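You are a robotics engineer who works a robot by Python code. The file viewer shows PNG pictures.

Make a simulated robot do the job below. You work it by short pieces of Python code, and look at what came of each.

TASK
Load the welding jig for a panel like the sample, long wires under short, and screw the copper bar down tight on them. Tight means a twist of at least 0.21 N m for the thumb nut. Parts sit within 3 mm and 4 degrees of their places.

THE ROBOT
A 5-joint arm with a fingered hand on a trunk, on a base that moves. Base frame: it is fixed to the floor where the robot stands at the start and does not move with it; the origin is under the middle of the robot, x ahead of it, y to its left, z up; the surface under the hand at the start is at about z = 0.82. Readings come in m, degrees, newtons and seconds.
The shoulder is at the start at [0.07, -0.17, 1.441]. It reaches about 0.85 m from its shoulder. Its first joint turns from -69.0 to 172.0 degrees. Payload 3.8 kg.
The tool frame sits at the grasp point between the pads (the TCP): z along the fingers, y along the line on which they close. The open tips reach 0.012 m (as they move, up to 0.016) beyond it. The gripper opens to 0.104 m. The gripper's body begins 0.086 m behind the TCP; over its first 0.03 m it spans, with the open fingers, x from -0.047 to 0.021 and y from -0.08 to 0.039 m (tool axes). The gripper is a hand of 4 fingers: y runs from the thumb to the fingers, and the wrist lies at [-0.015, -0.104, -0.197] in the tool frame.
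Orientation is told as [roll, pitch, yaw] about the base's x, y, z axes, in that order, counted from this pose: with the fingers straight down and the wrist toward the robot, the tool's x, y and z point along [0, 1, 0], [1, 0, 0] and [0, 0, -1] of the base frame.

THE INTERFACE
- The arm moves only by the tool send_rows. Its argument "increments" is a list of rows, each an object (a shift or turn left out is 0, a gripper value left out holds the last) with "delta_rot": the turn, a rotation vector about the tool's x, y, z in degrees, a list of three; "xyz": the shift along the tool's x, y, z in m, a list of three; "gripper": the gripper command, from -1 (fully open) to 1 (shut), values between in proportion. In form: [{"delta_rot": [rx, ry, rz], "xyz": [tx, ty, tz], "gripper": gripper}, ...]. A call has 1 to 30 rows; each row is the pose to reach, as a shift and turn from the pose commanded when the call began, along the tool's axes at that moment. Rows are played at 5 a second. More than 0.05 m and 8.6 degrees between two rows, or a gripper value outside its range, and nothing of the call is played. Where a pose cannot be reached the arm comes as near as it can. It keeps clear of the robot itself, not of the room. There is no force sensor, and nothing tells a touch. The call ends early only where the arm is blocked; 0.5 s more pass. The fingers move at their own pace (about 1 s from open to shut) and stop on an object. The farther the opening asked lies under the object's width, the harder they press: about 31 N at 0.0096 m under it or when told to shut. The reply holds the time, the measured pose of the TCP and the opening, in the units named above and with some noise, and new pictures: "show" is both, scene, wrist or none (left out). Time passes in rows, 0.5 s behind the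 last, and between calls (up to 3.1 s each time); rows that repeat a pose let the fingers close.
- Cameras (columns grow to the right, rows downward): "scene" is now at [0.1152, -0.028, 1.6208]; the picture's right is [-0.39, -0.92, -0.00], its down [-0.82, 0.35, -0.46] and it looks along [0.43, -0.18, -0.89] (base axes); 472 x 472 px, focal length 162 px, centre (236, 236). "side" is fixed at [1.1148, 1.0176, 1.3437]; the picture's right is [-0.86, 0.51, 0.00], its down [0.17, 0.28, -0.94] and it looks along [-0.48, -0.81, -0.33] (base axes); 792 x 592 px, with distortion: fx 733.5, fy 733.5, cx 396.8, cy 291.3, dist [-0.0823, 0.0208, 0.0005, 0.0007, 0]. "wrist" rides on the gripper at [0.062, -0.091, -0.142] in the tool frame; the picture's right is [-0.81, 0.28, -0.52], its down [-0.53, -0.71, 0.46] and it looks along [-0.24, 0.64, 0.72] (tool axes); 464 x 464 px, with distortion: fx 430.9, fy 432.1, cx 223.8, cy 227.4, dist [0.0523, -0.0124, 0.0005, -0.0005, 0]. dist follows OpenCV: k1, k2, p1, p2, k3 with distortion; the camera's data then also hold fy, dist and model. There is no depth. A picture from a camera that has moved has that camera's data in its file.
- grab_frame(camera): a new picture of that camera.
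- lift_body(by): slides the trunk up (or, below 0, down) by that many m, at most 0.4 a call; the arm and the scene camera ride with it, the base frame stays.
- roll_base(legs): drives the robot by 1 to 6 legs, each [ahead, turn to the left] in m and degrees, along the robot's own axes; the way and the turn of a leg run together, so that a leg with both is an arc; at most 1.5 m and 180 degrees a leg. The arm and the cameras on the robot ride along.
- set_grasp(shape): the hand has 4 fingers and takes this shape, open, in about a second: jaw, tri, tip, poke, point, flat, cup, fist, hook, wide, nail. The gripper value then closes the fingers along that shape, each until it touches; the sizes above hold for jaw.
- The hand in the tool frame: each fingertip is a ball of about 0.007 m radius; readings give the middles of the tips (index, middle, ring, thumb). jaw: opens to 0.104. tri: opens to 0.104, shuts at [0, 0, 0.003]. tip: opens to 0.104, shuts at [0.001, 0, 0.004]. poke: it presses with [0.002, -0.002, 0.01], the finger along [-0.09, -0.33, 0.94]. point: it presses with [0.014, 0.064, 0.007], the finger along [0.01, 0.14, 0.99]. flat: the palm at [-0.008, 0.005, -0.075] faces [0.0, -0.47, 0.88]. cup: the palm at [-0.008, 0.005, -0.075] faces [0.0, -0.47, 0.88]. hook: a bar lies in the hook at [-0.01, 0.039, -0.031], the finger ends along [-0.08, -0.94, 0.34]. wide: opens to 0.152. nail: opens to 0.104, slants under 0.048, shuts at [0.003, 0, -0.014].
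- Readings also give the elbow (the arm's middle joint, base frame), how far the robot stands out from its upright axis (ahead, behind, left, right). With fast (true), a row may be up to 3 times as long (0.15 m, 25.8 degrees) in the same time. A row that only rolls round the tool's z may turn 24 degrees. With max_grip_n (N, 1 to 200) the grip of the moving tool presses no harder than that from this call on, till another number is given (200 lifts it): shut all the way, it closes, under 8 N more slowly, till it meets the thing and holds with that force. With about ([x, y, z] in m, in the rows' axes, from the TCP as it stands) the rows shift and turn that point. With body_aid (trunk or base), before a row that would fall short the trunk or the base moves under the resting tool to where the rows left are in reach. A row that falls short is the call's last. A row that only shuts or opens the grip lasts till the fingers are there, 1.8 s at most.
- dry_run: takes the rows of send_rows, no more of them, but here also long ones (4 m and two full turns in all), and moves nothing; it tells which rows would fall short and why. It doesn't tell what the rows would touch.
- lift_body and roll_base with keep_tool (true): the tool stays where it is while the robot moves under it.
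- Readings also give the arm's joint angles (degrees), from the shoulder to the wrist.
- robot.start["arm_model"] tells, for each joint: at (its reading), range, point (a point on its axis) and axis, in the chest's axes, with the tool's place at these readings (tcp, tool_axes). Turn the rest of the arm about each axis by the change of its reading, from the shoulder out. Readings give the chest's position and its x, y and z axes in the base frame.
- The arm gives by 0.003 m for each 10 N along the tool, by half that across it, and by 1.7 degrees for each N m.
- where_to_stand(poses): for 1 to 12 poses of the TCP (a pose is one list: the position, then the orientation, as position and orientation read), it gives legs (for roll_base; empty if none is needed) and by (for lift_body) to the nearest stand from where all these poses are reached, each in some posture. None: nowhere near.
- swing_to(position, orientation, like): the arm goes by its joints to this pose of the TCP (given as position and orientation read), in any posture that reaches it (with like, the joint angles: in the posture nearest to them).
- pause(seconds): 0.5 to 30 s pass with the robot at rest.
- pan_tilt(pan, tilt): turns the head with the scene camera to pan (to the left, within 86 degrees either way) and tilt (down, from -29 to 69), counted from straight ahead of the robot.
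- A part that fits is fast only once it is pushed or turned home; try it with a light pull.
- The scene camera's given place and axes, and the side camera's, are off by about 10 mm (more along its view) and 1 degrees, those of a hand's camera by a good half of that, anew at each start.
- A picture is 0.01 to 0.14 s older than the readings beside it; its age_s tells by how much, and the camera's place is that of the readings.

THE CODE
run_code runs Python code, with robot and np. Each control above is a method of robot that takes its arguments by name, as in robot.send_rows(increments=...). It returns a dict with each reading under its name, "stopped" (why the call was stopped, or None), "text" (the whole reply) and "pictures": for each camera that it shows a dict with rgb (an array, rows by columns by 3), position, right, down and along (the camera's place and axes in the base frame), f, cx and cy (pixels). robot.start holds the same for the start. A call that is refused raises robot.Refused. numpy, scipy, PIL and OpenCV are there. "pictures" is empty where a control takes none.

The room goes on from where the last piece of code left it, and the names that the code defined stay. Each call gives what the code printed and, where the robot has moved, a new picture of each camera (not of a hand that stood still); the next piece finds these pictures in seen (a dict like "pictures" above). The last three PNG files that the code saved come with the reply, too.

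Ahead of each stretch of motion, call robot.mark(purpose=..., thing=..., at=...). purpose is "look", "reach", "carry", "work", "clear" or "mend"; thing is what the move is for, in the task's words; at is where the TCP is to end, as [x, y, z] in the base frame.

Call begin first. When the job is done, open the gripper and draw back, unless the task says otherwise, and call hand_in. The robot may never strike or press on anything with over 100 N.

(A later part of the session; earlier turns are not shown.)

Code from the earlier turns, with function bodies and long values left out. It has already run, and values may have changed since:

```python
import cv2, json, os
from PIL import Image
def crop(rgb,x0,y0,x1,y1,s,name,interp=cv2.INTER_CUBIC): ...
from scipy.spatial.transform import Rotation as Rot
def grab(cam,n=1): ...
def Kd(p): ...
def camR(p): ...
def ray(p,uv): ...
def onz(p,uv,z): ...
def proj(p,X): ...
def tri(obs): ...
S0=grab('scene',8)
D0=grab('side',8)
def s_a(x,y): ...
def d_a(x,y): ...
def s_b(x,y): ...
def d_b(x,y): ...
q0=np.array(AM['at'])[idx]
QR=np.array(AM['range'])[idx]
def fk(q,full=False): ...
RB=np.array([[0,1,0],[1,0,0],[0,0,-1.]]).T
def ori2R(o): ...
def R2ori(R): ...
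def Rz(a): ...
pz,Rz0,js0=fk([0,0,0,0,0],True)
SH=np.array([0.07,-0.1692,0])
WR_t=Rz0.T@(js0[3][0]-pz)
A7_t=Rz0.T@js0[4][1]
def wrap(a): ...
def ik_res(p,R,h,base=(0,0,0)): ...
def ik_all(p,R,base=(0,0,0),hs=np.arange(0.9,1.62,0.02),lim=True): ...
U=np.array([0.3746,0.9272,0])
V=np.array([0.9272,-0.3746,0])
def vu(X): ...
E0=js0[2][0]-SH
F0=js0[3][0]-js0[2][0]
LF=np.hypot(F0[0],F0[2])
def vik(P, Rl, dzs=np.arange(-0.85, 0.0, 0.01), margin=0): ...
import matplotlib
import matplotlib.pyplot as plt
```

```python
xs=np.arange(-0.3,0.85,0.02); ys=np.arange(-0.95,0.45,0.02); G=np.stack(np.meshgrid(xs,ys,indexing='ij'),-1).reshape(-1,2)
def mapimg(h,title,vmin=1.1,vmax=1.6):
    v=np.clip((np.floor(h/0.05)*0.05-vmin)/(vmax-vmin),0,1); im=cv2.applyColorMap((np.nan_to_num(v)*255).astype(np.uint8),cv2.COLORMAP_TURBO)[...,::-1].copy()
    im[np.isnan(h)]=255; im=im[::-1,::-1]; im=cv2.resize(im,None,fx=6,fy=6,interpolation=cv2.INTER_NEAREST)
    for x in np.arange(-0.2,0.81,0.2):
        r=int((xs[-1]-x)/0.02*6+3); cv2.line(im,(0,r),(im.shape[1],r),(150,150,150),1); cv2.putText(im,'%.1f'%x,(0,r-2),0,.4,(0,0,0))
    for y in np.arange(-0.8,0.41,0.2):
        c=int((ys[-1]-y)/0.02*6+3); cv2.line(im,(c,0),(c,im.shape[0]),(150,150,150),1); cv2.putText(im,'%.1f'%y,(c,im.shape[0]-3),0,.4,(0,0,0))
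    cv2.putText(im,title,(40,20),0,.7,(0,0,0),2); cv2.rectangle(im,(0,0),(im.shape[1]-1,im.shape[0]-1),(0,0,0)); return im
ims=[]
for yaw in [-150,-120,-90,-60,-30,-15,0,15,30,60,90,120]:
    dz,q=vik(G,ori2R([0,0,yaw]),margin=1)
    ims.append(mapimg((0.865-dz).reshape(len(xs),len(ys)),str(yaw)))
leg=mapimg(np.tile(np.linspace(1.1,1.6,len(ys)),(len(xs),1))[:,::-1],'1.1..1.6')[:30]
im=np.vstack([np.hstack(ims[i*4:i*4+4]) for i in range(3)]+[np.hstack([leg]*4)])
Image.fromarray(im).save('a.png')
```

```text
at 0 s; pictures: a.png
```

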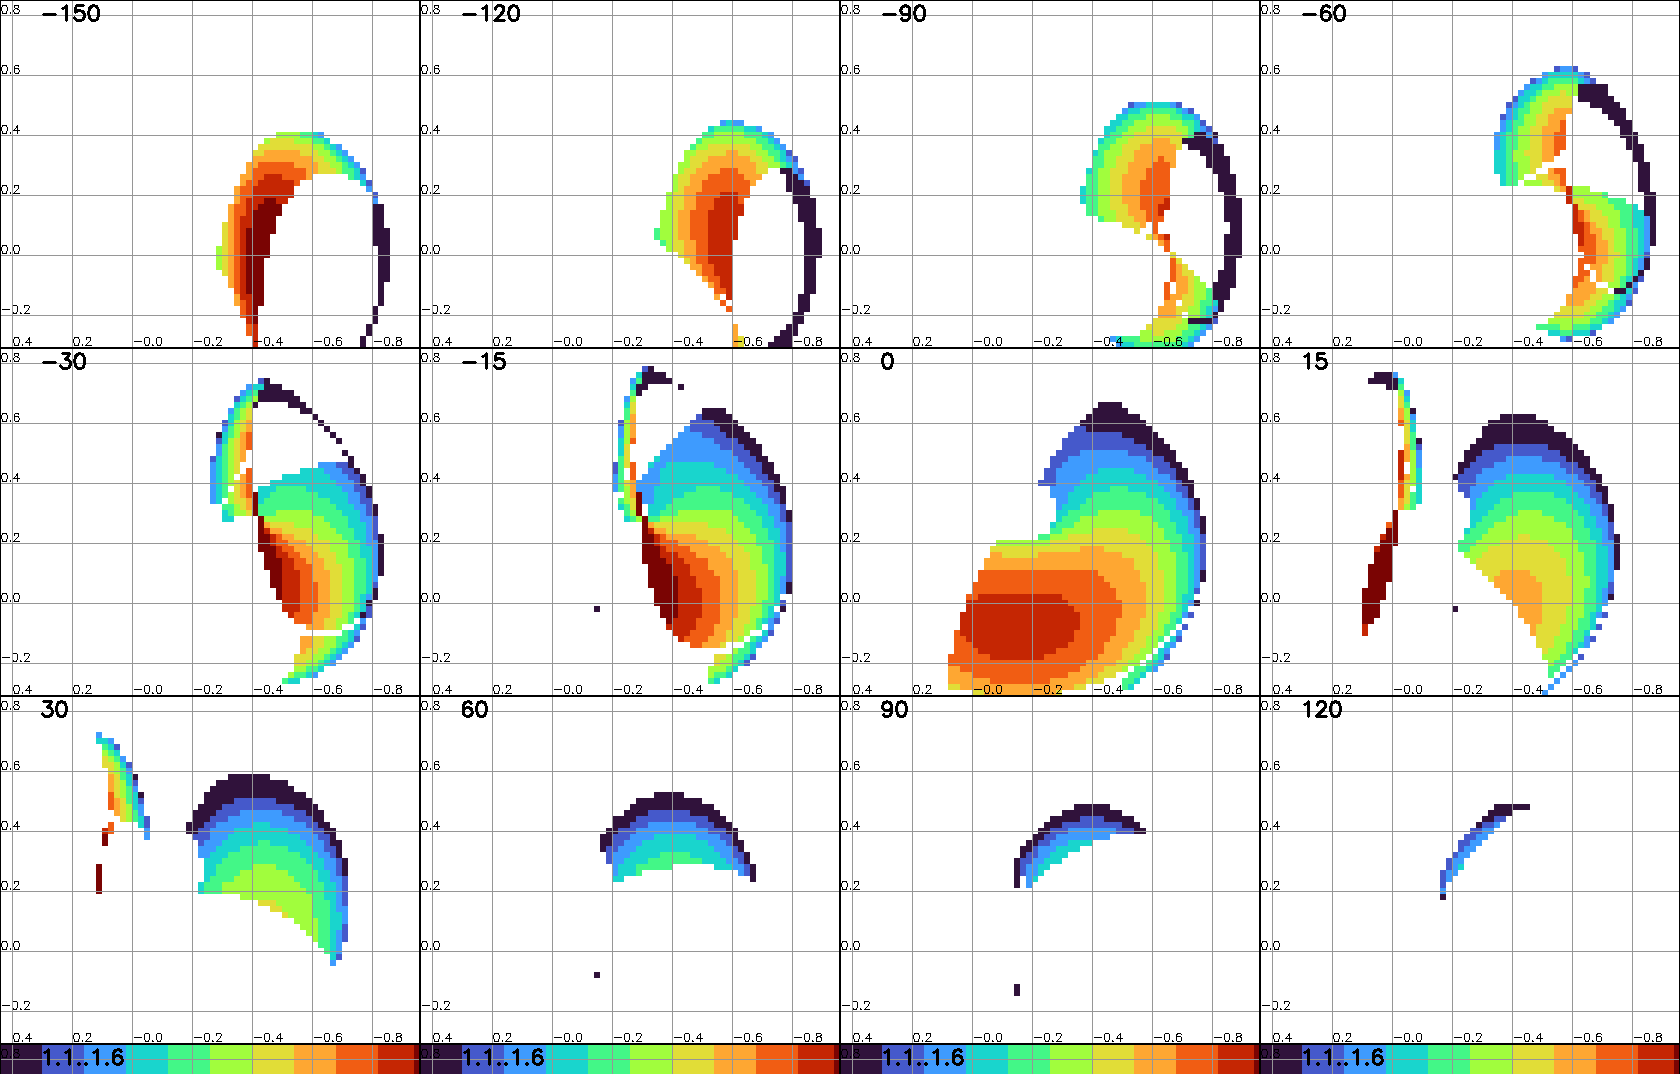

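```python
def show(r): print({k:v for k,v in r.items() if k not in('pictures','text')})
for rows in ([{'xyz':[0,0,0.01*i]} for i in range(1,21)],[{'xyz':[0,0,-0.01*i]} for i in range(1,11)],[{'delta_rot':[0,0,-5*i]} for i in range(1,21)],[{'delta_rot':[0,0,5*i]} for i in range(1,21)],[{'xyz':[0.02*i,0,0]} for i in range(1,21)]):
    r=robot.dry_run(increments=rows); print(r['text']); print('--')
```

```text
would fall short: row 1, 2, 3, 4, 5, 6, 7, 8, 9, 10, 11, 12, 13, 14, 15, 16, 17, 18, 19, 20 (row 1: the arm can't take that pose from this posture; short by 0.009 m and 0.0 degrees; the last pose is in reach with the trunk moved by -0.2 m; with body_aid the robot looks for a place from which the rows are in reach)
fingertips at the last pose, as now bent (base frame): [[0.406, -0.481, 0.778], [0.407, -0.498, 0.777], [0.407, -0.515, 0.781], [0.289, -0.487, 0.779]]
--
would fall short: row 1, 2, 3, 4, 5, 6, 7, 8, 9, 10 (row 1: the arm can't take that pose from this posture; short by 0.01 m and 0.0 degrees; no clear posture reaches the last pose from here; with body_aid the robot looks for a place from which the rows are in reach)
fingertips at the last pose, as now bent (base frame): [[0.406, -0.481, 1.078], [0.407, -0.498, 1.077], [0.407, -0.515, 1.081], [0.289, -0.487, 1.079]]
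--
would fall short: row 3, 4, 5, 6, 7, 8, 9, 10, 11, 12, 13, 14, 15, 16, 17, 18, 19, 20 (row 3: the arm can't take that pose from this posture; short by 0.003 m and 4.0 degrees; no clear posture reaches the last pose from here; with body_aid the robot looks for a place from which the rows are in reach)
fingertips at the last pose, as now bent (base frame): [[0.332, -0.431, 0.978], [0.349, -0.427, 0.977], [0.365, -0.424, 0.981], [0.358, -0.545, 0.979]]
--
would fall short: row 4, 5, 6, 7, 8, 9, 10, 11, 12, 13, 14, 15, 16, 17, 18, 19, 20 (row 4: the arm can't take that pose from this posture; short by 0.002 m and 5.0 degrees; no clear posture reaches the last pose from here; it does with the tool turned by [3.0, 15.0, 0.0] degrees about the base axes; with body_aid the robot looks for a place from which the rows are in reach)
fingertips at the last pose, as now bent (base frame): [[0.344, -0.545, 0.978], [0.327, -0.543, 0.977], [0.31, -0.54, 0.981], [0.358, -0.429, 0.979]]
--
would fall short: row 2, 3, 4, 5, 6, 7, 8, 9, 10, 11, 12, 13, 14, 15, 16, 17, 18, 19, 20 (row 2: the arm can't take that pose from this posture; short by 0.01 m and 0.0 degrees; no clear posture reaches the last pose from here; with body_aid the robot looks for a place from which the rows are in reach)
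fingertips at the last pose, as now bent (base frame): [[0.406, -0.081, 0.978], [0.407, -0.098, 0.977], [0.407, -0.115, 0.981], [0.289, -0.087, 0.979]]
--
at 0 s; pictures: scene, wrist, side
```

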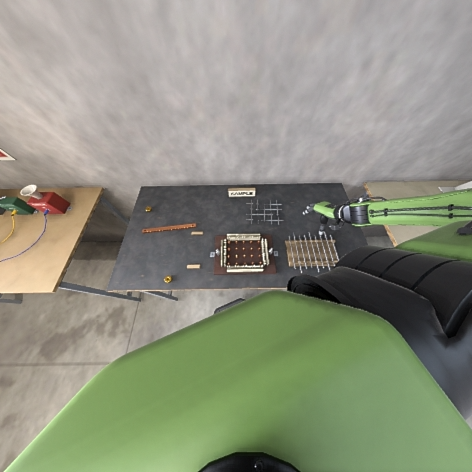

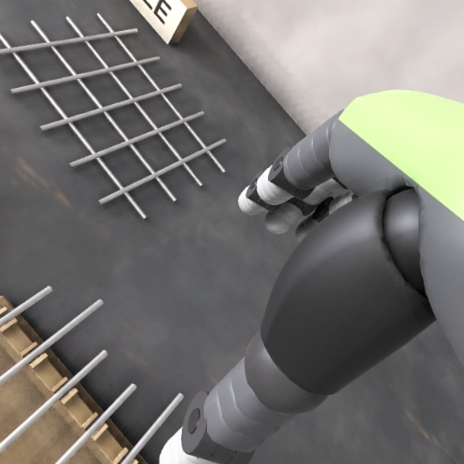

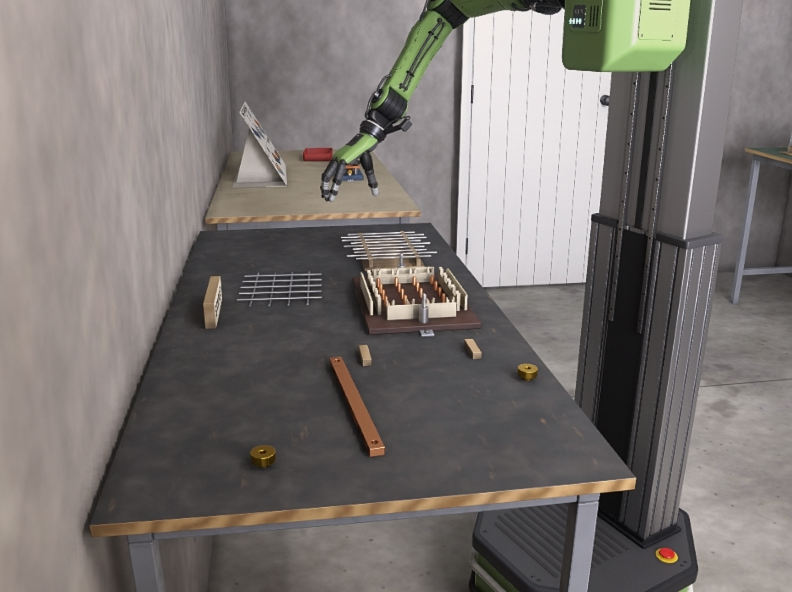

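```python
print(vu([[0.3767,-0.178,0],[0.286,-0.402,0],[0.205,-0.603,0],[0.4265,-0.0548,0],[0.3269,-0.3016,0]]))
def W(v,u,z=0.865): return V*v+U*u+np.array([0,0,z])
vj,uj=0.416,-0.024
rack=[W(0.416,u) for u in np.linspace(-0.266,-0.482,9)]
tasks=[(rack[i],68) for i in (0,2,4,6,8)]+[(W(vj,uj+d),68) for d in(-.08,0,.08)]+[(W(vj+d,uj-0.02),-22) for d in(-.06,0,.06)]
bv=np.arange(-0.2,0.14,0.02); bu=np.arange(-0.5,0.4,0.02)
B=np.array([W(v,u,0)[:2] for v in bv for u in bu])
res=[]
import time; t0=time.time()
for hd in range(-20,101,8):
    Rb=Rz(hd); H=[];M=[]
    for p,yaw in tasks:
        pl=(p[:2]-B)@Rb[:2,:2]
        dz,q=vik(pl,ori2R([0,0,yaw-hd]),dzs=np.arange(-0.66,-0.2,0.015))
        H.append(0.865-dz); M.append(np.minimum(q-QR[:,0],QR[:,1]-q).min(1))
    H=np.array(H);M=np.array(M); ok=~np.isnan(H).any(0)
    for i in np.where(ok)[0]:
        res.append((hd,B[i],M[:,i].min(),H[:,i]))
    print(hd,ok.sum(),end='; ')
print(time.time()-t0)
res.sort(key=lambda r:-r[2])
for r in res[:30]: print(r[0],r[1],vu([*r[1],0])[0,:2],round(r[2],1),np.round(r[3],2))
```

```text
[[ 0.416  -0.0239  0.    ]
 [ 0.4158 -0.2656  0.    ]
 [ 0.416  -0.4823  0.    ]
 [ 0.416   0.109   0.    ]
 [ 0.4161 -0.1572  0.    ]]
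-20 0; -12 0; -4 0; 4 0; 12 0; 20 2; 28 7; 36 20; 44 45; 52 70; 60 88; 68 92; 76 27; 84 0; 92 0; 100 0; 14.81168818473816
68 [-0.3652 -0.3701] [-0.2  -0.48] 13.0 [1.37 1.4  1.41 1.42 1.42 1.27 1.19 1.08 1.37 1.39 1.38]
68 [-0.3578 -0.3516] [-0.2  -0.46] 13.0 [1.38 1.4  1.42 1.42 1.41 1.28 1.22 1.12 1.39 1.42 1.4 ]
68 [-0.3503 -0.333 ] [-0.2  -0.44] 13.0 [1.39 1.41 1.42 1.42 1.41 1.3  1.23 1.15 1.41 1.44 1.42]
68 [-0.3467 -0.3776] [-0.18 -0.48] 13.0 [1.39 1.41 1.43 1.44 1.44 1.28 1.21 1.11 1.35 1.39 1.39]
68 [-0.3428 -0.3145] [-0.2  -0.42] 13.0 [1.4  1.41 1.42 1.42 1.4  1.31 1.25 1.17 1.43 1.46 1.44]
68 [-0.3357 -0.4037] [-0.16 -0.5 ] 13.0 [1.39 1.41 1.43 1.45 1.45 1.27 1.2  1.1  1.3  1.35 1.37]
68 [-0.3392 -0.3591] [-0.18 -0.46] 13.0 [1.4  1.42 1.43 1.44 1.43 1.3  1.23 1.14 1.38 1.41 1.41]
68 [-0.3282 -0.3851] [-0.16 -0.48] 13.0 [1.4  1.42 1.44 1.45 1.45 1.29 1.22 1.13 1.33 1.38 1.39]
68 [-0.3317 -0.3405] [-0.18 -0.44] 13.0 [1.4  1.42 1.43 1.44 1.43 1.31 1.25 1.17 1.4  1.43 1.44]
68 [-0.3171 -0.4112] [-0.14 -0.5 ] 13.0 [1.39 1.42 1.44 1.46 1.47 1.28 1.21 1.12 1.27 1.34 1.37]
68 [-0.3242 -0.322 ] [-0.18 -0.42] 13.0 [1.41 1.43 1.44 1.44 1.42 1.32 1.26 1.19 1.42 1.45 1.45]
68 [-0.3207 -0.3666] [-0.16 -0.46] 13.0 [1.41 1.43 1.44 1.45 1.45 1.3  1.24 1.16 1.36 1.41 1.42]
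68 [-0.3167 -0.3035] [-0.18 -0.4 ] 13.0 [1.42 1.43 1.44 1.43 1.41 1.34 1.28 1.21 1.43 1.47 1.47]
68 [-0.3096 -0.3926] [-0.14 -0.48] 13.0 [1.4  1.43 1.45 1.46 1.47 1.3  1.23 1.15 1.31 1.37 1.39]
68 [-0.3132 -0.348 ] [-0.16 -0.44] 13.0 [1.42 1.44 1.45 1.45 1.45 1.32 1.26 1.18 1.38 1.43 1.44]
68 [-0.3092 -0.2849] [-0.18 -0.38] 13.0 [1.42 1.44 1.44 1.43 1.4  1.35 1.3  1.23 1.44 1.48 1.49]
68 [-0.3018 -0.2664] [-0.18 -0.36] 13.0 [1.43 1.44 1.43 1.42 1.39 1.36 1.31 1.25 1.45 1.49 1.5 ]
68 [-0.3057 -0.3295] [-0.16 -0.42] 13.0 [1.42 1.44 1.45 1.45 1.44 1.33 1.27 1.2  1.4  1.44 1.46]
68 [-0.3021 -0.3741] [-0.14 -0.46] 13.0 [1.41 1.44 1.46 1.46 1.46 1.31 1.25 1.17 1.34 1.39 1.42]
68 [-0.2982 -0.3109] [-0.16 -0.4 ] 13.0 [1.43 1.45 1.45 1.45 1.43 1.35 1.29 1.22 1.41 1.46 1.48]
68 [-0.2946 -0.3555] [-0.14 -0.44] 13.0 [1.42 1.45 1.46 1.47 1.46 1.33 1.26 1.19 1.36 1.41 1.44]
68 [-0.2907 -0.2924] [-0.16 -0.38] 13.0 [1.44 1.45 1.45 1.44 1.42 1.36 1.3  1.24 1.43 1.47 1.49]
68 [-0.2871 -0.337 ] [-0.14 -0.42] 13.0 [1.43 1.45 1.46 1.46 1.46 1.34 1.28 1.21 1.38 1.43 1.46]
68 [-0.2832 -0.2739] [-0.16 -0.36] 13.0 [1.44 1.45 1.45 1.44 1.41 1.37 1.32 1.26 1.44 1.48 1.5 ]
68 [-0.2836 -0.3816] [-0.12 -0.46] 13.0 [1.42 1.45 1.47 1.48 1.48 1.32 1.25 1.18 1.31 1.38 1.41]
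68 [-0.2757 -0.2553] [-0.16 -0.34] 13.0 [1.45 1.45 1.45 1.43 1.4  1.38 1.33 1.27 1.45 1.49 1.51]
68 [-0.2796 -0.3184] [-0.14 -0.4 ] 13.0 [1.44 1.46 1.46 1.46 1.45 1.35 1.3  1.23 1.39 1.45 1.47]
68 [-0.2761 -0.363 ] [-0.12 -0.44] 13.0 [1.43 1.46 1.47 1.48 1.47 1.33 1.27 1.2  1.33 1.4  1.43]
68 [-0.2722 -0.2999] [-0.14 -0.38] 13.0 [1.45 1.46 1.47 1.46 1.44 1.37 1.31 1.25 1.41 1.46 1.49]
68 [-0.2686 -0.3445] [-0.12 -0.42] 13.0 [1.44 1.46 1.47 1.48 1.47 1.34 1.28 1.22 1.36 1.42 1.45]
at 0 s; pictures: none, as the robot has not moved
```

```python
def RT(yaw,lean=0,pitch=0):
    # fingers down, then lean about tool x (wire axis) and pitch about tool y (pinch axis)
    return ori2R([0,0,yaw])@Rot.from_euler('y',pitch,degrees=True).as_matrix()@np.eye(3) if lean==0 else ori2R([0,0,yaw])@Rot.from_euler('x',lean,degrees=True).as_matrix()@Rot.from_euler('y',pitch,degrees=True).as_matrix()
def hs(p,R,base):
    Rb=Rz(base[2]); pl=(np.array(p)[:2]-np.array(base[:2]))@Rb[:2,:2]
    dz,q=vik([pl],Rb.T@R,dzs=np.arange(-0.7,-0.15,0.01)); return p[2]-dz[0],q[0]
tasks=[('r%d'%(i+1),rack[i],68) for i in (0,4,8)]+[('s%.2f'%d,W(vj,uj+d),68) for d in(-.08,0,.08)]+[('l%.2f'%d,W(vj+d,uj-0.02),-22) for d in(-.06,0,.06)]
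for vb,ub,hd in [(-0.06,-0.36,68),(-0.12,-0.36,68),(-0.12,-0.28,68),(-0.14,-0.30,52),(-0.1,-0.25,44)]:
    b=(*W(vb,ub)[:2],hd); print(vb,ub,hd,b)
    for n,p,yaw in tasks:
        print('  ',n,[ '%.3f'%hs(p,RT(yaw,l),b)[0] for l in(-20,-10,0,10,20)],np.round(hs(p,RT(yaw,0),b)[1]))
```

```text
-0.06 -0.36 68 (np.float64(-0.190488), np.float64(-0.311316), 68)
   r1 ['1.519', '1.514', '1.487', '1.449', 'nan'] [-53.  45.  72.  18.  45.]
   r5 ['1.490', '1.515', '1.508', '1.482', 'nan'] [-53.  38.  54.  36.  38.]
   r9 ['nan', '1.465', '1.492', '1.484', 'nan'] [-53.  33.  34.  56.  33.]
   s-0.08 ['1.476', '1.437', '1.395', '1.370', 'nan'] [-53.  67.  94.  -4.  67.]
   s0.00 ['1.413', '1.364', '1.334', '1.330', 'nan'] [-53.  84.  99.  -9.  84.]
   s0.08 ['1.314', '1.278', '1.274', '1.289', 'nan'] [-53. 102.  98.  -8. 102.]
   l-0.06 ['nan', 'nan', '1.318', '1.478', 'nan'] [ -16.   38.  118. -106.  100.]
   l0.00 ['nan', '1.274', '1.397', '1.552', 'nan'] [-16.  38.  98. -86. 100.]
   l0.06 ['1.235', '1.334', '1.454', 'nan', 'nan'] [-11.  37.  77. -69.  96.]
-0.12 -0.36 68 (np.float64(-0.24612), np.float64(-0.28884), 68)
   r1 ['1.481', '1.483', '1.464', '1.436', 'nan'] [-53.  51.  64.  26.  51.]
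   r5 ['1.441', '1.476', '1.477', '1.459', 'nan'] [-53.  44.  47.  43.  44.]
   r9 ['1.351', 'nan', '1.450', '1.453', 'nan'] [-53.  39.  27.  63.  39.]
   s-0.08 ['1.445', '1.416', '1.386', '1.367', 'nan'] [-53.  71.  83.   7.  71.]
   s0.00 ['1.388', '1.352', '1.330', '1.325', 'nan'] [-53.  85.  87.   3.  85.]
   s0.08 ['1.300', '1.274', '1.269', '1.278', 'nan'] [-53. 100.  86.   4. 100.]
   l-0.06 ['nan', '1.274', '1.397', '1.552', 'nan'] [-16.  38.  98. -86. 100.]
   l0.00 ['1.235', '1.334', '1.454', 'nan', 'nan'] [-11.  37.  77. -69.  96.]
   l0.06 ['1.278', '1.374', '1.493', 'nan', 'nan'] [ -1.  37.  52. -52.  90.]
-0.12 -0.28 68 (np.float64(-0.216152), np.float64(-0.21466400000000002), 68)
   r1 ['1.458', '1.482', '1.477', '1.455', 'nan'] [-53.  45.  52.  38.  45.]
   r5 ['1.384', '1.435', '1.462', '1.458', 'nan'] [-53.  40.  33.  57.  40.]
   r9 ['nan', '1.313', '1.384', '1.420', 'nan'] [-53.  38.   6.  84.  38.]
   s-0.08 ['1.476', '1.460', '1.431', '1.404', 'nan'] [-53.  60.  75.  15.  60.]
   s0.00 ['1.445', '1.416', '1.386', '1.367', 'nan'] [-53.  71.  83.   7.  71.]
   s0.08 ['1.388', '1.352', '1.330', '1.325', 'nan'] [-53.  85.  87.   3.  85.]
   l-0.06 ['nan', '1.313', '1.421', 'nan', 'nan'] [-31.  41. 102. -78. 110.]
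   l0.00 ['1.281', '1.363', '1.477', 'nan', 'nan'] [-24.  39.  81. -62. 105.]
   l0.06 ['1.315', '1.401', '1.522', 'nan', 'nan'] [-12.  38.  54. -45.  97.]
-0.14 -0.3 52 (np.float64(-0.24218800000000001), np.float64(-0.22571600000000003), 52)
   r1 ['1.413', '1.411', '1.403', '1.392', 'nan'] [-58.  68.  77.  23.  55.]
   r5 ['1.405', '1.418', '1.420', 'nan', 'nan'] [-60.  60.  62.  39.  46.]
   r9 ['1.338', '1.380', '1.401', 'nan', 'nan'] [-61.  54.  44.  58.  41.]
   s-0.08 ['1.348', '1.334', '1.323', '1.322', 'nan'] [-54.  88.  93.   7.  76.]
   s0.00 ['1.278', '1.265', '1.264', '1.276', 'nan'] [-52. 103.  96.   4.  90.]
   s0.08 ['1.176', '1.177', '1.193', '1.219', 'nan'] [-49. 118.  94.   7. 105.]
   l-0.06 ['nan', 'nan', '1.285', '1.454', 'nan'] [  -7.   37.  117. -102.   81.]
   l0.00 ['nan', '1.224', '1.359', '1.524', 'nan'] [ -6.  37.  97. -83.  81.]
   l0.06 ['1.163', '1.279', '1.412', '1.534', 'nan'] [  1.  36.  76. -67.  77.]
-0.1 -0.25 44 (np.float64(-0.18637), np.float64(-0.19434), 44)
   r1 ['1.401', '1.403', '1.398', 'nan', 'nan'] [-61.  70.  86.  19.  50.]
   r5 ['1.398', '1.411', '1.416', 'nan', 'nan'] [-63.  62.  70.  36.  42.]
   r9 ['1.346', '1.378', '1.398', 'nan', 'nan'] [-65.  57.  52.  55.  37.]
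   s-0.08 ['1.333', '1.323', '1.314', '1.315', 'nan'] [-55.  91. 104.   0.  72.]
   s0.00 ['1.260', '1.250', '1.251', '1.265', 'nan'] [-51. 107. 108.  -3.  88.]
   s0.08 ['1.149', '1.154', '1.171', '1.202', '1.245'] [-46. 124. 107.  -0. 106.]
   l-0.06 ['nan', 'nan', 'nan', '1.340', 'nan'] [nan nan nan nan nan]
   l0.00 ['nan', 'nan', '1.270', '1.441', 'nan'] [  -5.   35.  120. -102.   74.]
   l0.06 ['nan', '1.205', '1.343', '1.514', 'nan'] [ -4.  35. 100. -83.  73.]
at 0 s; pictures: none, as the robot has not moved
```

```python
tasks=[(rack[i],68) for i in (0,1,4,8)]+[(W(vj,uj+d),68) for d in(-.08,0,.08)]+[(W(vj+d,uj-0.02),-22) for d in(-.06,-.02,.02,.06)]
bv=np.arange(-0.22,-0.04,0.01); bu=np.arange(-0.42,-0.14,0.02)
B=np.array([W(v,u,0)[:2] for v in bv for u in bu]); res=[]
for hd in range(48,71,2):
    Rb=Rz(hd); H=[];M=[]
    for p,yaw in tasks:
        pl=(p[:2]-B)@Rb[:2,:2]
        dz,q=vik(pl,ori2R([0,0,yaw-hd]),dzs=np.arange(-0.66,-0.2,0.015))
        H.append(0.865-dz); M.append(np.minimum(q-QR[:,0],QR[:,1]-q).min(1))
    H=np.array(H);M=np.array(M); ok=~np.isnan(H).any(0)
    for i in np.where(ok)[0]:
        if H[:,i].max()<1.437 and M[:,i].min()>6: res.append((hd,B[i],M[:,i].min(),H[:,i]))
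res.sort(key=lambda r:np.ptp(r[3]))
print(len(res))
for r in res[:25]: print(r[0],r[1],vu([*r[1],0])[0,:2],round(r[2],1),np.round(r[3],2))
```

```text
145
56 [-0.2497 -0.2443] [-0.14 -0.32] 6.5 [1.41 1.42 1.43 1.41 1.33 1.28 1.21 1.32 1.36 1.4  1.43]
56 [-0.2404 -0.248 ] [-0.13 -0.32] 6.3 [1.42 1.43 1.44 1.42 1.34 1.28 1.21 1.3  1.35 1.39 1.43]
58 [-0.2572 -0.2628] [-0.14 -0.34] 7.5 [1.42 1.42 1.44 1.42 1.33 1.28 1.21 1.32 1.37 1.41 1.44]
54 [-0.259  -0.2405] [-0.15 -0.32] 6.0 [1.4  1.41 1.42 1.4  1.32 1.26 1.19 1.3  1.35 1.39 1.42]
56 [-0.2664 -0.2591] [-0.15 -0.34] 6.9 [1.4  1.41 1.43 1.41 1.32 1.26 1.19 1.31 1.36 1.39 1.42]
56 [-0.2572 -0.2628] [-0.14 -0.34] 6.7 [1.41 1.42 1.43 1.42 1.32 1.26 1.19 1.29 1.34 1.38 1.42]
54 [-0.2682 -0.2368] [-0.16 -0.32] 6.3 [1.4  1.4  1.41 1.4  1.32 1.26 1.18 1.32 1.36 1.4  1.43]
56 [-0.2479 -0.2665] [-0.13 -0.34] 6.5 [1.41 1.42 1.44 1.43 1.32 1.26 1.19 1.28 1.33 1.38 1.41]
56 [-0.2757 -0.2553] [-0.16 -0.34] 7.1 [1.4  1.41 1.42 1.4  1.32 1.26 1.18 1.32 1.37 1.4  1.43]
58 [-0.2739 -0.2776] [-0.15 -0.36] 7.8 [1.41 1.41 1.43 1.42 1.32 1.26 1.18 1.31 1.36 1.4  1.42]
58 [-0.2647 -0.2813] [-0.14 -0.36] 7.6 [1.41 1.42 1.44 1.43 1.32 1.26 1.19 1.3  1.35 1.39 1.42]
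58 [-0.2832 -0.2739] [-0.16 -0.36] 8.0 [1.4  1.41 1.42 1.41 1.31 1.25 1.18 1.33 1.37 1.4  1.43]
54 [-0.2757 -0.2553] [-0.16 -0.34] 6.4 [1.39 1.4  1.41 1.4  1.3  1.24 1.16 1.29 1.34 1.38 1.41]
54 [-0.2664 -0.2591] [-0.15 -0.34] 6.2 [1.39 1.4  1.42 1.41 1.31 1.24 1.17 1.27 1.33 1.37 1.4 ]
54 [-0.2775 -0.233 ] [-0.17 -0.32] 6.5 [1.39 1.4  1.41 1.39 1.31 1.25 1.18 1.33 1.37 1.41 1.43]
60 [-0.2907 -0.2924] [-0.16 -0.38] 8.9 [1.4  1.41 1.43 1.42 1.31 1.25 1.18 1.33 1.37 1.41 1.43]
60 [-0.2814 -0.2961] [-0.15 -0.38] 8.7 [1.41 1.42 1.43 1.43 1.32 1.25 1.18 1.32 1.36 1.4  1.42]
54 [-0.285  -0.2516] [-0.17 -0.34] 6.6 [1.39 1.39 1.41 1.39 1.3  1.24 1.16 1.3  1.35 1.39 1.41]
56 [-0.285  -0.2516] [-0.17 -0.34] 7.3 [1.39 1.4  1.41 1.4  1.31 1.25 1.18 1.33 1.38 1.41 1.43]
56 [-0.2925 -0.2701] [-0.17 -0.36] 7.4 [1.39 1.4  1.41 1.4  1.3  1.23 1.16 1.31 1.35 1.39 1.41]
58 [-0.2925 -0.2701] [-0.17 -0.36] 8.1 [1.4  1.4  1.42 1.41 1.31 1.25 1.17 1.34 1.38 1.41 1.43]
56 [-0.2832 -0.2739] [-0.16 -0.36] 7.2 [1.39 1.4  1.42 1.41 1.3  1.24 1.16 1.29 1.34 1.38 1.41]
56 [-0.2739 -0.2776] [-0.15 -0.36] 7.0 [1.4  1.41 1.42 1.42 1.3  1.24 1.16 1.28 1.33 1.37 1.4 ]
56 [-0.2647 -0.2813] [-0.14 -0.36] 6.9 [1.4  1.41 1.43 1.42 1.31 1.24 1.17 1.26 1.32 1.36 1.39]
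60 [-0.3    -0.2887] [-0.17 -0.38] 9.0 [1.4  1.41 1.42 1.41 1.31 1.25 1.17 1.34 1.38 1.41 1.43]
at 0 s; pictures: none, as the robot has not moved
```

```python
bA=(-0.2572,-0.2628,58)
for p,yaw in tasks:
    pl=(p[:2]-np.array(bA[:2]))@Rz(58)[:2,:2]
    r=robot.where_to_stand(poses=[[pl[0]+0.0009,pl[1]-0.0004,0.865,0,0,yaw-58+0.1]])
    print(np.round(pl,3),yaw,r['legs'],r['by'],'mine %.3f'%(hs(p,RT(yaw),bA)[0]-1.441))
im=D0['rgb'].copy()
for z in (0.0,0.28):
    c=np.array([[bA[0]+0.4*np.cos(a),bA[1]+0.4*np.sin(a),z] for a in np.linspace(0,6.283,60)])
    cv2.polylines(im,[proj(D0,c).astype(np.int32)],True,(255,0,0),1)
Image.fromarray(im).save('a.png')
```

```text
[ 0.169 -0.535] 68 [[0.0, -15.0]] -0.1 mine -0.025
[ 0.143 -0.539] 68 None None mine -0.017
[ 0.063 -0.553] 68 [[0.0, 45.0], [-0.1061, 0.0], [0.0, -45.0]] 0.0 mine -0.004
[-0.043 -0.572] 68 [[0.0, -90.0], [0.15, 0.0], [0.0, 75.0]] 0.0 mine -0.020
[ 0.329 -0.507] 68 [[0.15, 0.0], [0.0, -15.0]] -0.1 mine -0.107
[ 0.408 -0.493] 68 [[0.0, -90.0], [0.15, 0.0], [0.0, 90.0]] -0.2 mine -0.166
[ 0.487 -0.479] 68 [[0.0, -63.4], [0.1677, 0.0], [0.0, 78.4]] -0.1 mine -0.234
[ 0.378 -0.437] -22 [[0.0, 45.0], [0.1061, 0.0], [0.0, -45.0]] 0.0 mine -0.119
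[ 0.385 -0.476] -22 [[0.0, -90.0], [0.075, 0.0], [0.0, 90.0]] -0.2 mine -0.072
[ 0.392 -0.516] -22 [[0.075, 0.0]] 0.0 mine -0.034
[ 0.398 -0.555] -22 [[0.075, 0.0], [0.0, -15.0]] -0.1 mine -0.006
at 0 s; pictures: scene, wrist, side, a.png
```

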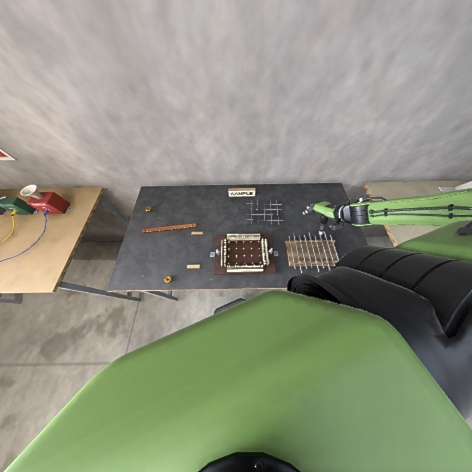

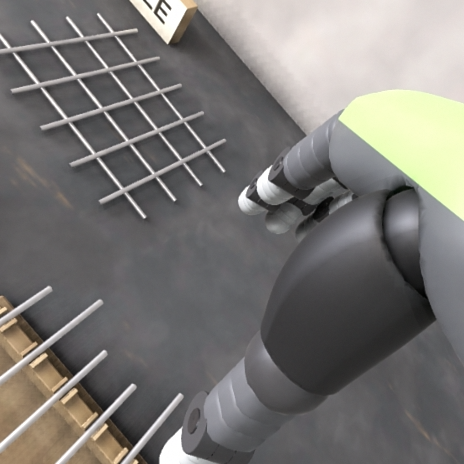

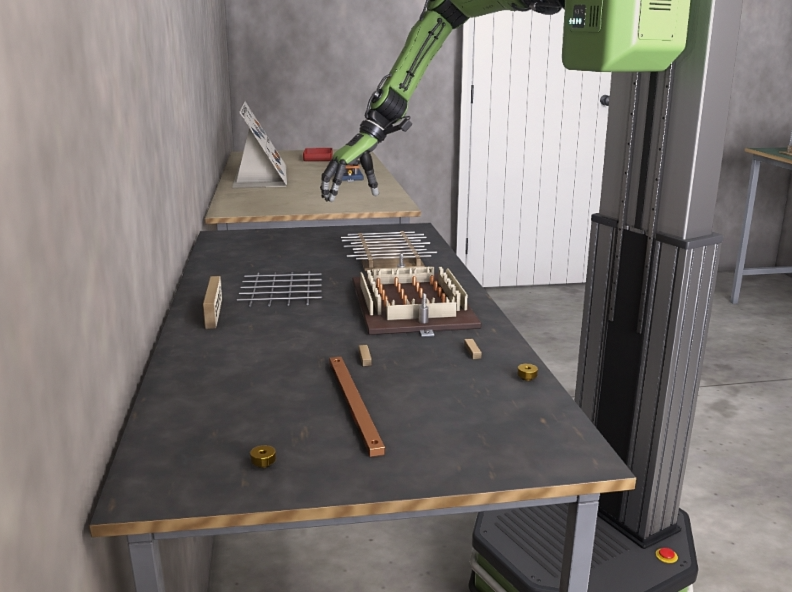

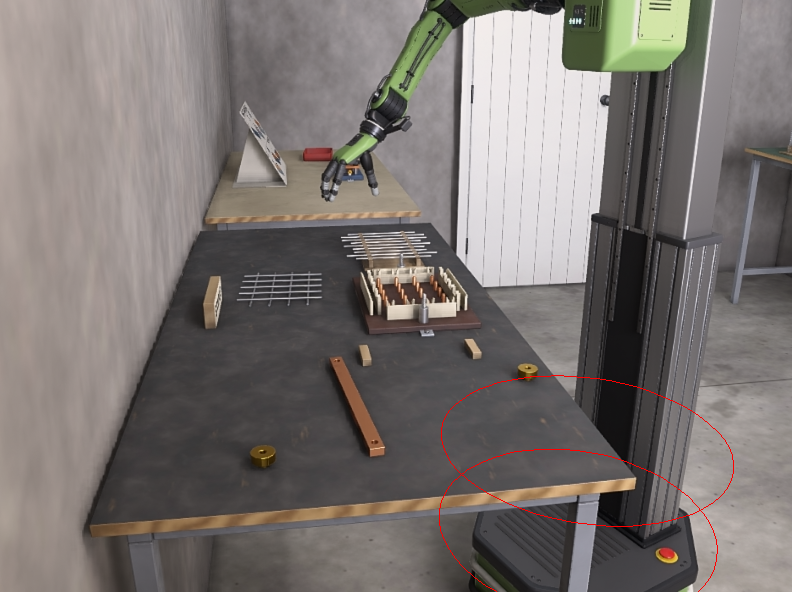

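```python
def rows_from(p0,R0_,poses,grip=None):
    rows=[]
    for i,(p,R) in enumerate(poses):
        row={'xyz':(R0_.T@(p-p0)).tolist(),'delta_rot':np.degrees(Rot.from_matrix(R0_.T@R).as_rotvec()).tolist()}
        if grip is not None:
            g=grip[i] if hasattr(grip,'__len__') else grip
            if g is not None: row['gripper']=float(g)
        rows.append(row)
    return rows
pc,Rc=fk(q0)
for p,yaw in tasks:
    h,q=hs(p,RT(yaw),bA)
    path=[fk(q0+(q-q0)*t) for t in np.linspace(0,1,21)[1:]]
    r=robot.dry_run(increments=rows_from(pc,Rc,path)); print(np.round(q),r['text'].split('\n')[0], ' z range',np.round([min(x[0][2] for x in path)+1.441,max(x[0][2] for x in path)+1.441],3))
print(r.keys())
```

```text
[-56.  64.  74.  22.  56.] every row is in reach  z range [0.89  0.976]
[-57.  61.  71.  26.  53.] every row is in reach  z range [0.882 0.975]
[-58.  55.  60.  38.  47.] every row is in reach  z range [0.869 0.974]
[-59.  50.  41.  56.  41.] every row is in reach  z range [0.884 0.973]
[-54.  85.  89.   7.  77.] every row is in reach  z range [0.973 0.98 ]
[-52.  99.  92.   5.  91.] every row is in reach  z range [0.983 1.031]
[-51. 114.  89.   8. 106.] every row is in reach  z range [0.986 1.099]
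[ -8.  37. 109. -96.  87.] every row is in reach  z range [0.982 0.99 ]
[ -6.  37.  95. -84.  86.] every row is in reach  z range [0.937 0.986]
[ -3.  37.  81. -73.  84.] every row is in reach  z range [0.9   0.987]
[  3.  36.  66. -62.  80.] every row is in reach  z range [0.871 0.991]
dict_keys(['stopped', 'text', 'every row is in reach', 'fingertips at the last pose, as now bent (base frame)', 'pictures'])
at 0 s; pictures: scene, wrist, side
```

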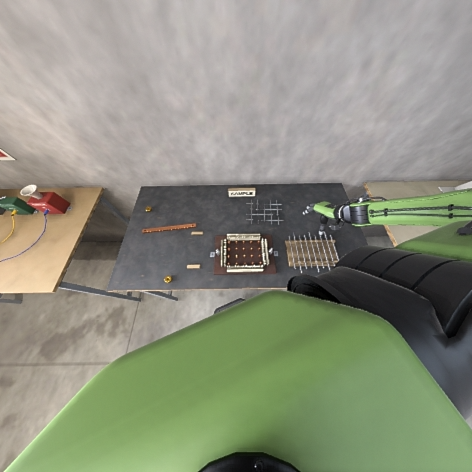

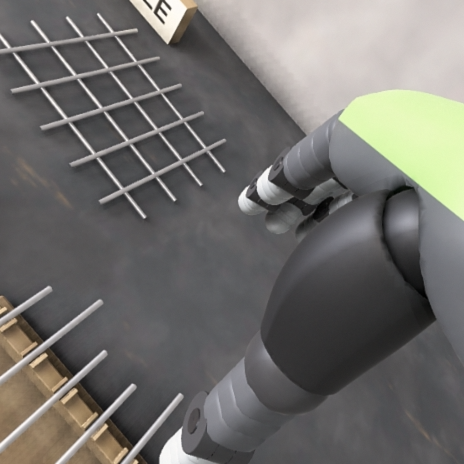

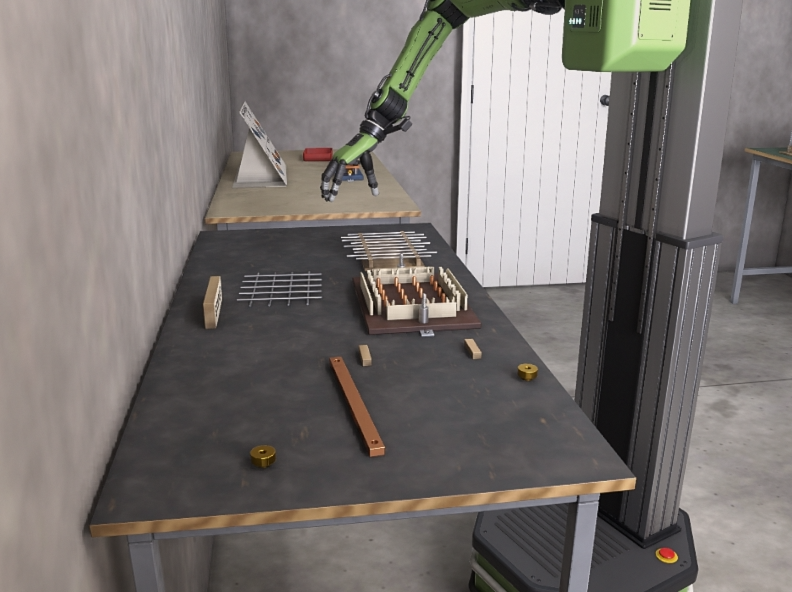

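```python
LOG=[]
def keep(r,tag=''):
    d={k:v for k,v in r.items() if k not in('pictures','text')}; d['tag']=tag; LOG.append(d)
    print(tag,'| t',d.get('time'),'stopped',d.get('stopped'),'pos',d.get('position'),'ori',d.get('orientation'),'w',d.get('gripper_width'),'q',d.get('joint angles'),'base',d.get('robot x, y, heading'),'chest',d.get('chest position'))
    return d
robot.mark(purpose='reach',thing='long wire',at=[0.34,-0.225,0.98])
r=robot.roll_base(legs=[[0.0,33.3],[-0.371,24.6]]); keep(r,'standA'); print(r['text'])
W1=grab('wrist',6); S1=grab('scene',6); D1=grab('side',6)
crop(W1['rgb'],0,0,464,464,3,'a.png');
print({k:v for k,v in W1.items() if k!='rgb'})
```

```text
standA | t 4.1 stopped None pos [0.3429, -0.2254, 0.9799] ori [-0.1, 0.1, 58.2] w 0.1037 q [-53.0, 86.6, 0.0, 97.3, 0.0, -7.3, 86.7] base [-0.2537, -0.2624, 58.1] chest [-0.2537, -0.2625, 1.4416]
time: 4.1
position: [0.3429, -0.2254, 0.9799]
orientation: [-0.1, 0.1, 58.2]
gripper_width: 0.1037
shape: jaw
fingertips: [[0.0057, 0.0575, 0.0029], [-0.0104, 0.0589, 0.0042], [-0.0283, 0.0598, -0.0003], [0.0, -0.0591, 0.0017]]
joint angles: [-53.0, 86.6, 0.0, 97.3, 0.0, -7.3, 86.7]
elbow: [0.2144, -0.4702, 1.409]
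trunk travel left (down, up): [-0.894, 0.046]
robot x, y, heading: [-0.2537, -0.2624, 58.1]
stands out: [0.425, 0.272, 0.309, 0.575]
chest position: [-0.2537, -0.2625, 1.4416]
chest axes: [[0.5271, 0.8498, -0.0011], [-0.8498, 0.5271, 0.0005], [0.001, 0.0007, 1.0]]
head pan, tilt: [-22.9, 62.5]
{'position': array([ 0.2428, -0.2681,  1.1218]), 'right': array([ 0.8341, -0.1939,  0.5164]), 'down': array([ 0.0762, -0.8867, -0.456 ]), 'along': array([ 0.5463,  0.4198, -0.7247]), 'f': 430.9, 'cx': 223.8, 'cy': 227.4, 'fy': 432.1, 'dist': array([ 0.0523, -0.0124,  0.0005, -0.0005,  0.    ]), 'model': 'radial', 'age_s': 0.049, 'r': {'stopped': None, 'taken': ''}}
at 4 s; pictures: scene, wrist, side, a.png
```

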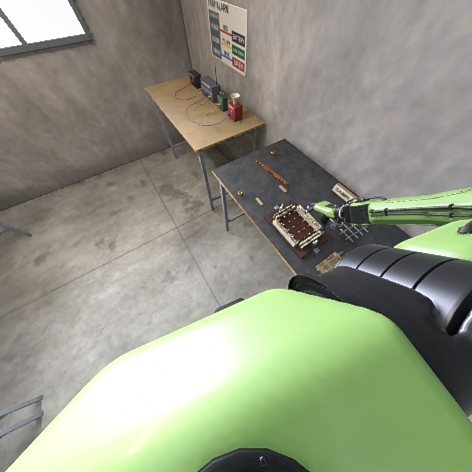

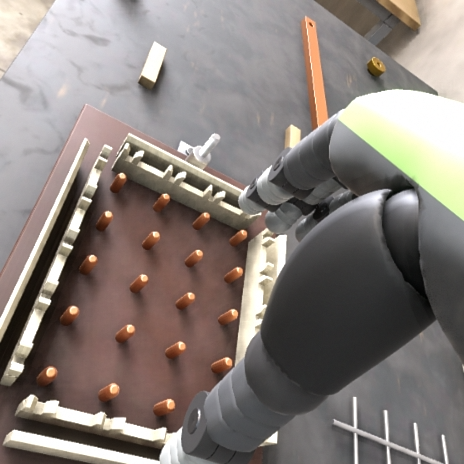

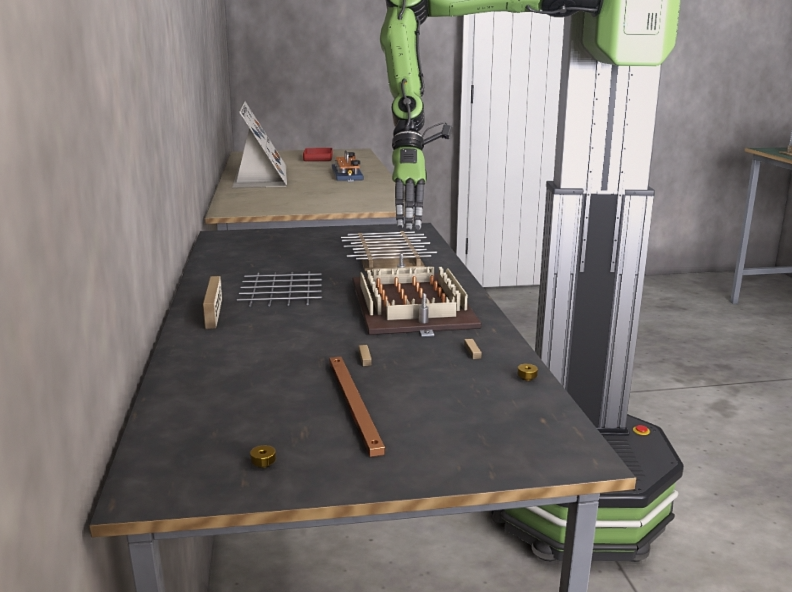

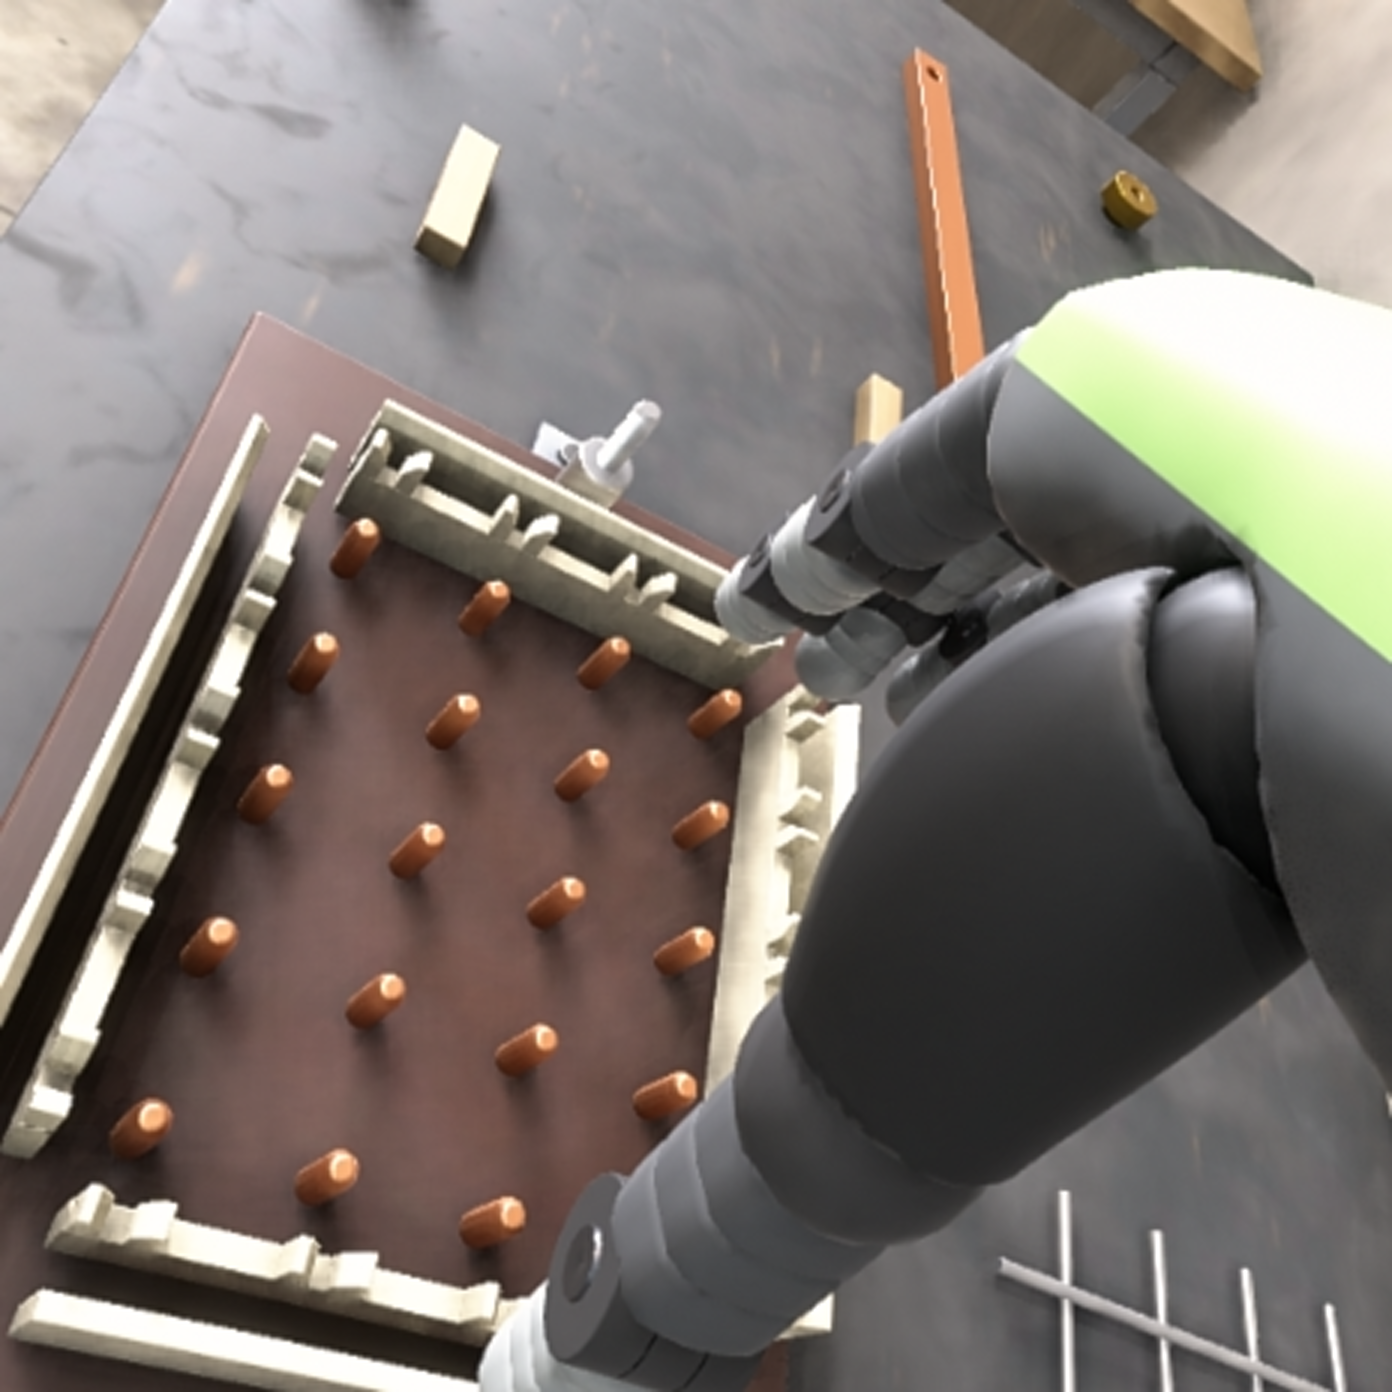

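```python
for i in range(5):
    r=robot.grab_frame(camera='wrist'); p=r['pictures']['wrist']; print(p['position'],p['right'],p['along'],p['age_s'], p['rgb'][100,100:103].ravel())
print(r['text'])
crop(W1['rgb'],70,110,290,260,7,'a.png',cv2.INTER_LANCZOS4)
crop(W1['rgb'],0,250,220,464,6,'b.png',cv2.INTER_LANCZOS4);
```

```text
[ 0.2428 -0.2681  1.1218] [ 0.8341 -0.1939  0.5164] [ 0.5463  0.4198 -0.7247] 0.049 [165 162 165 165 161 162 171 165 164]
[ 0.2428 -0.2681  1.1218] [ 0.8341 -0.1939  0.5164] [ 0.5463  0.4198 -0.7247] 0.049 [185 182 185 190 184 186 195 187 186]
[ 0.2428 -0.2681  1.1218] [ 0.8341 -0.1939  0.5164] [ 0.5463  0.4198 -0.7247] 0.049 [187 184 187 189 184 186 196 189 188]
[ 0.2428 -0.2681  1.1218] [ 0.8341 -0.1939  0.5164] [ 0.5463  0.4198 -0.7247] 0.049 [180 178 180 183 179 180 189 182 180]
[ 0.2428 -0.2681  1.1218] [ 0.8341 -0.1939  0.5164] [ 0.5463  0.4198 -0.7247] 0.049 [189 186 188 192 187 187 197 190 189]
taken
at 4 s; pictures: a.png, b.png
```

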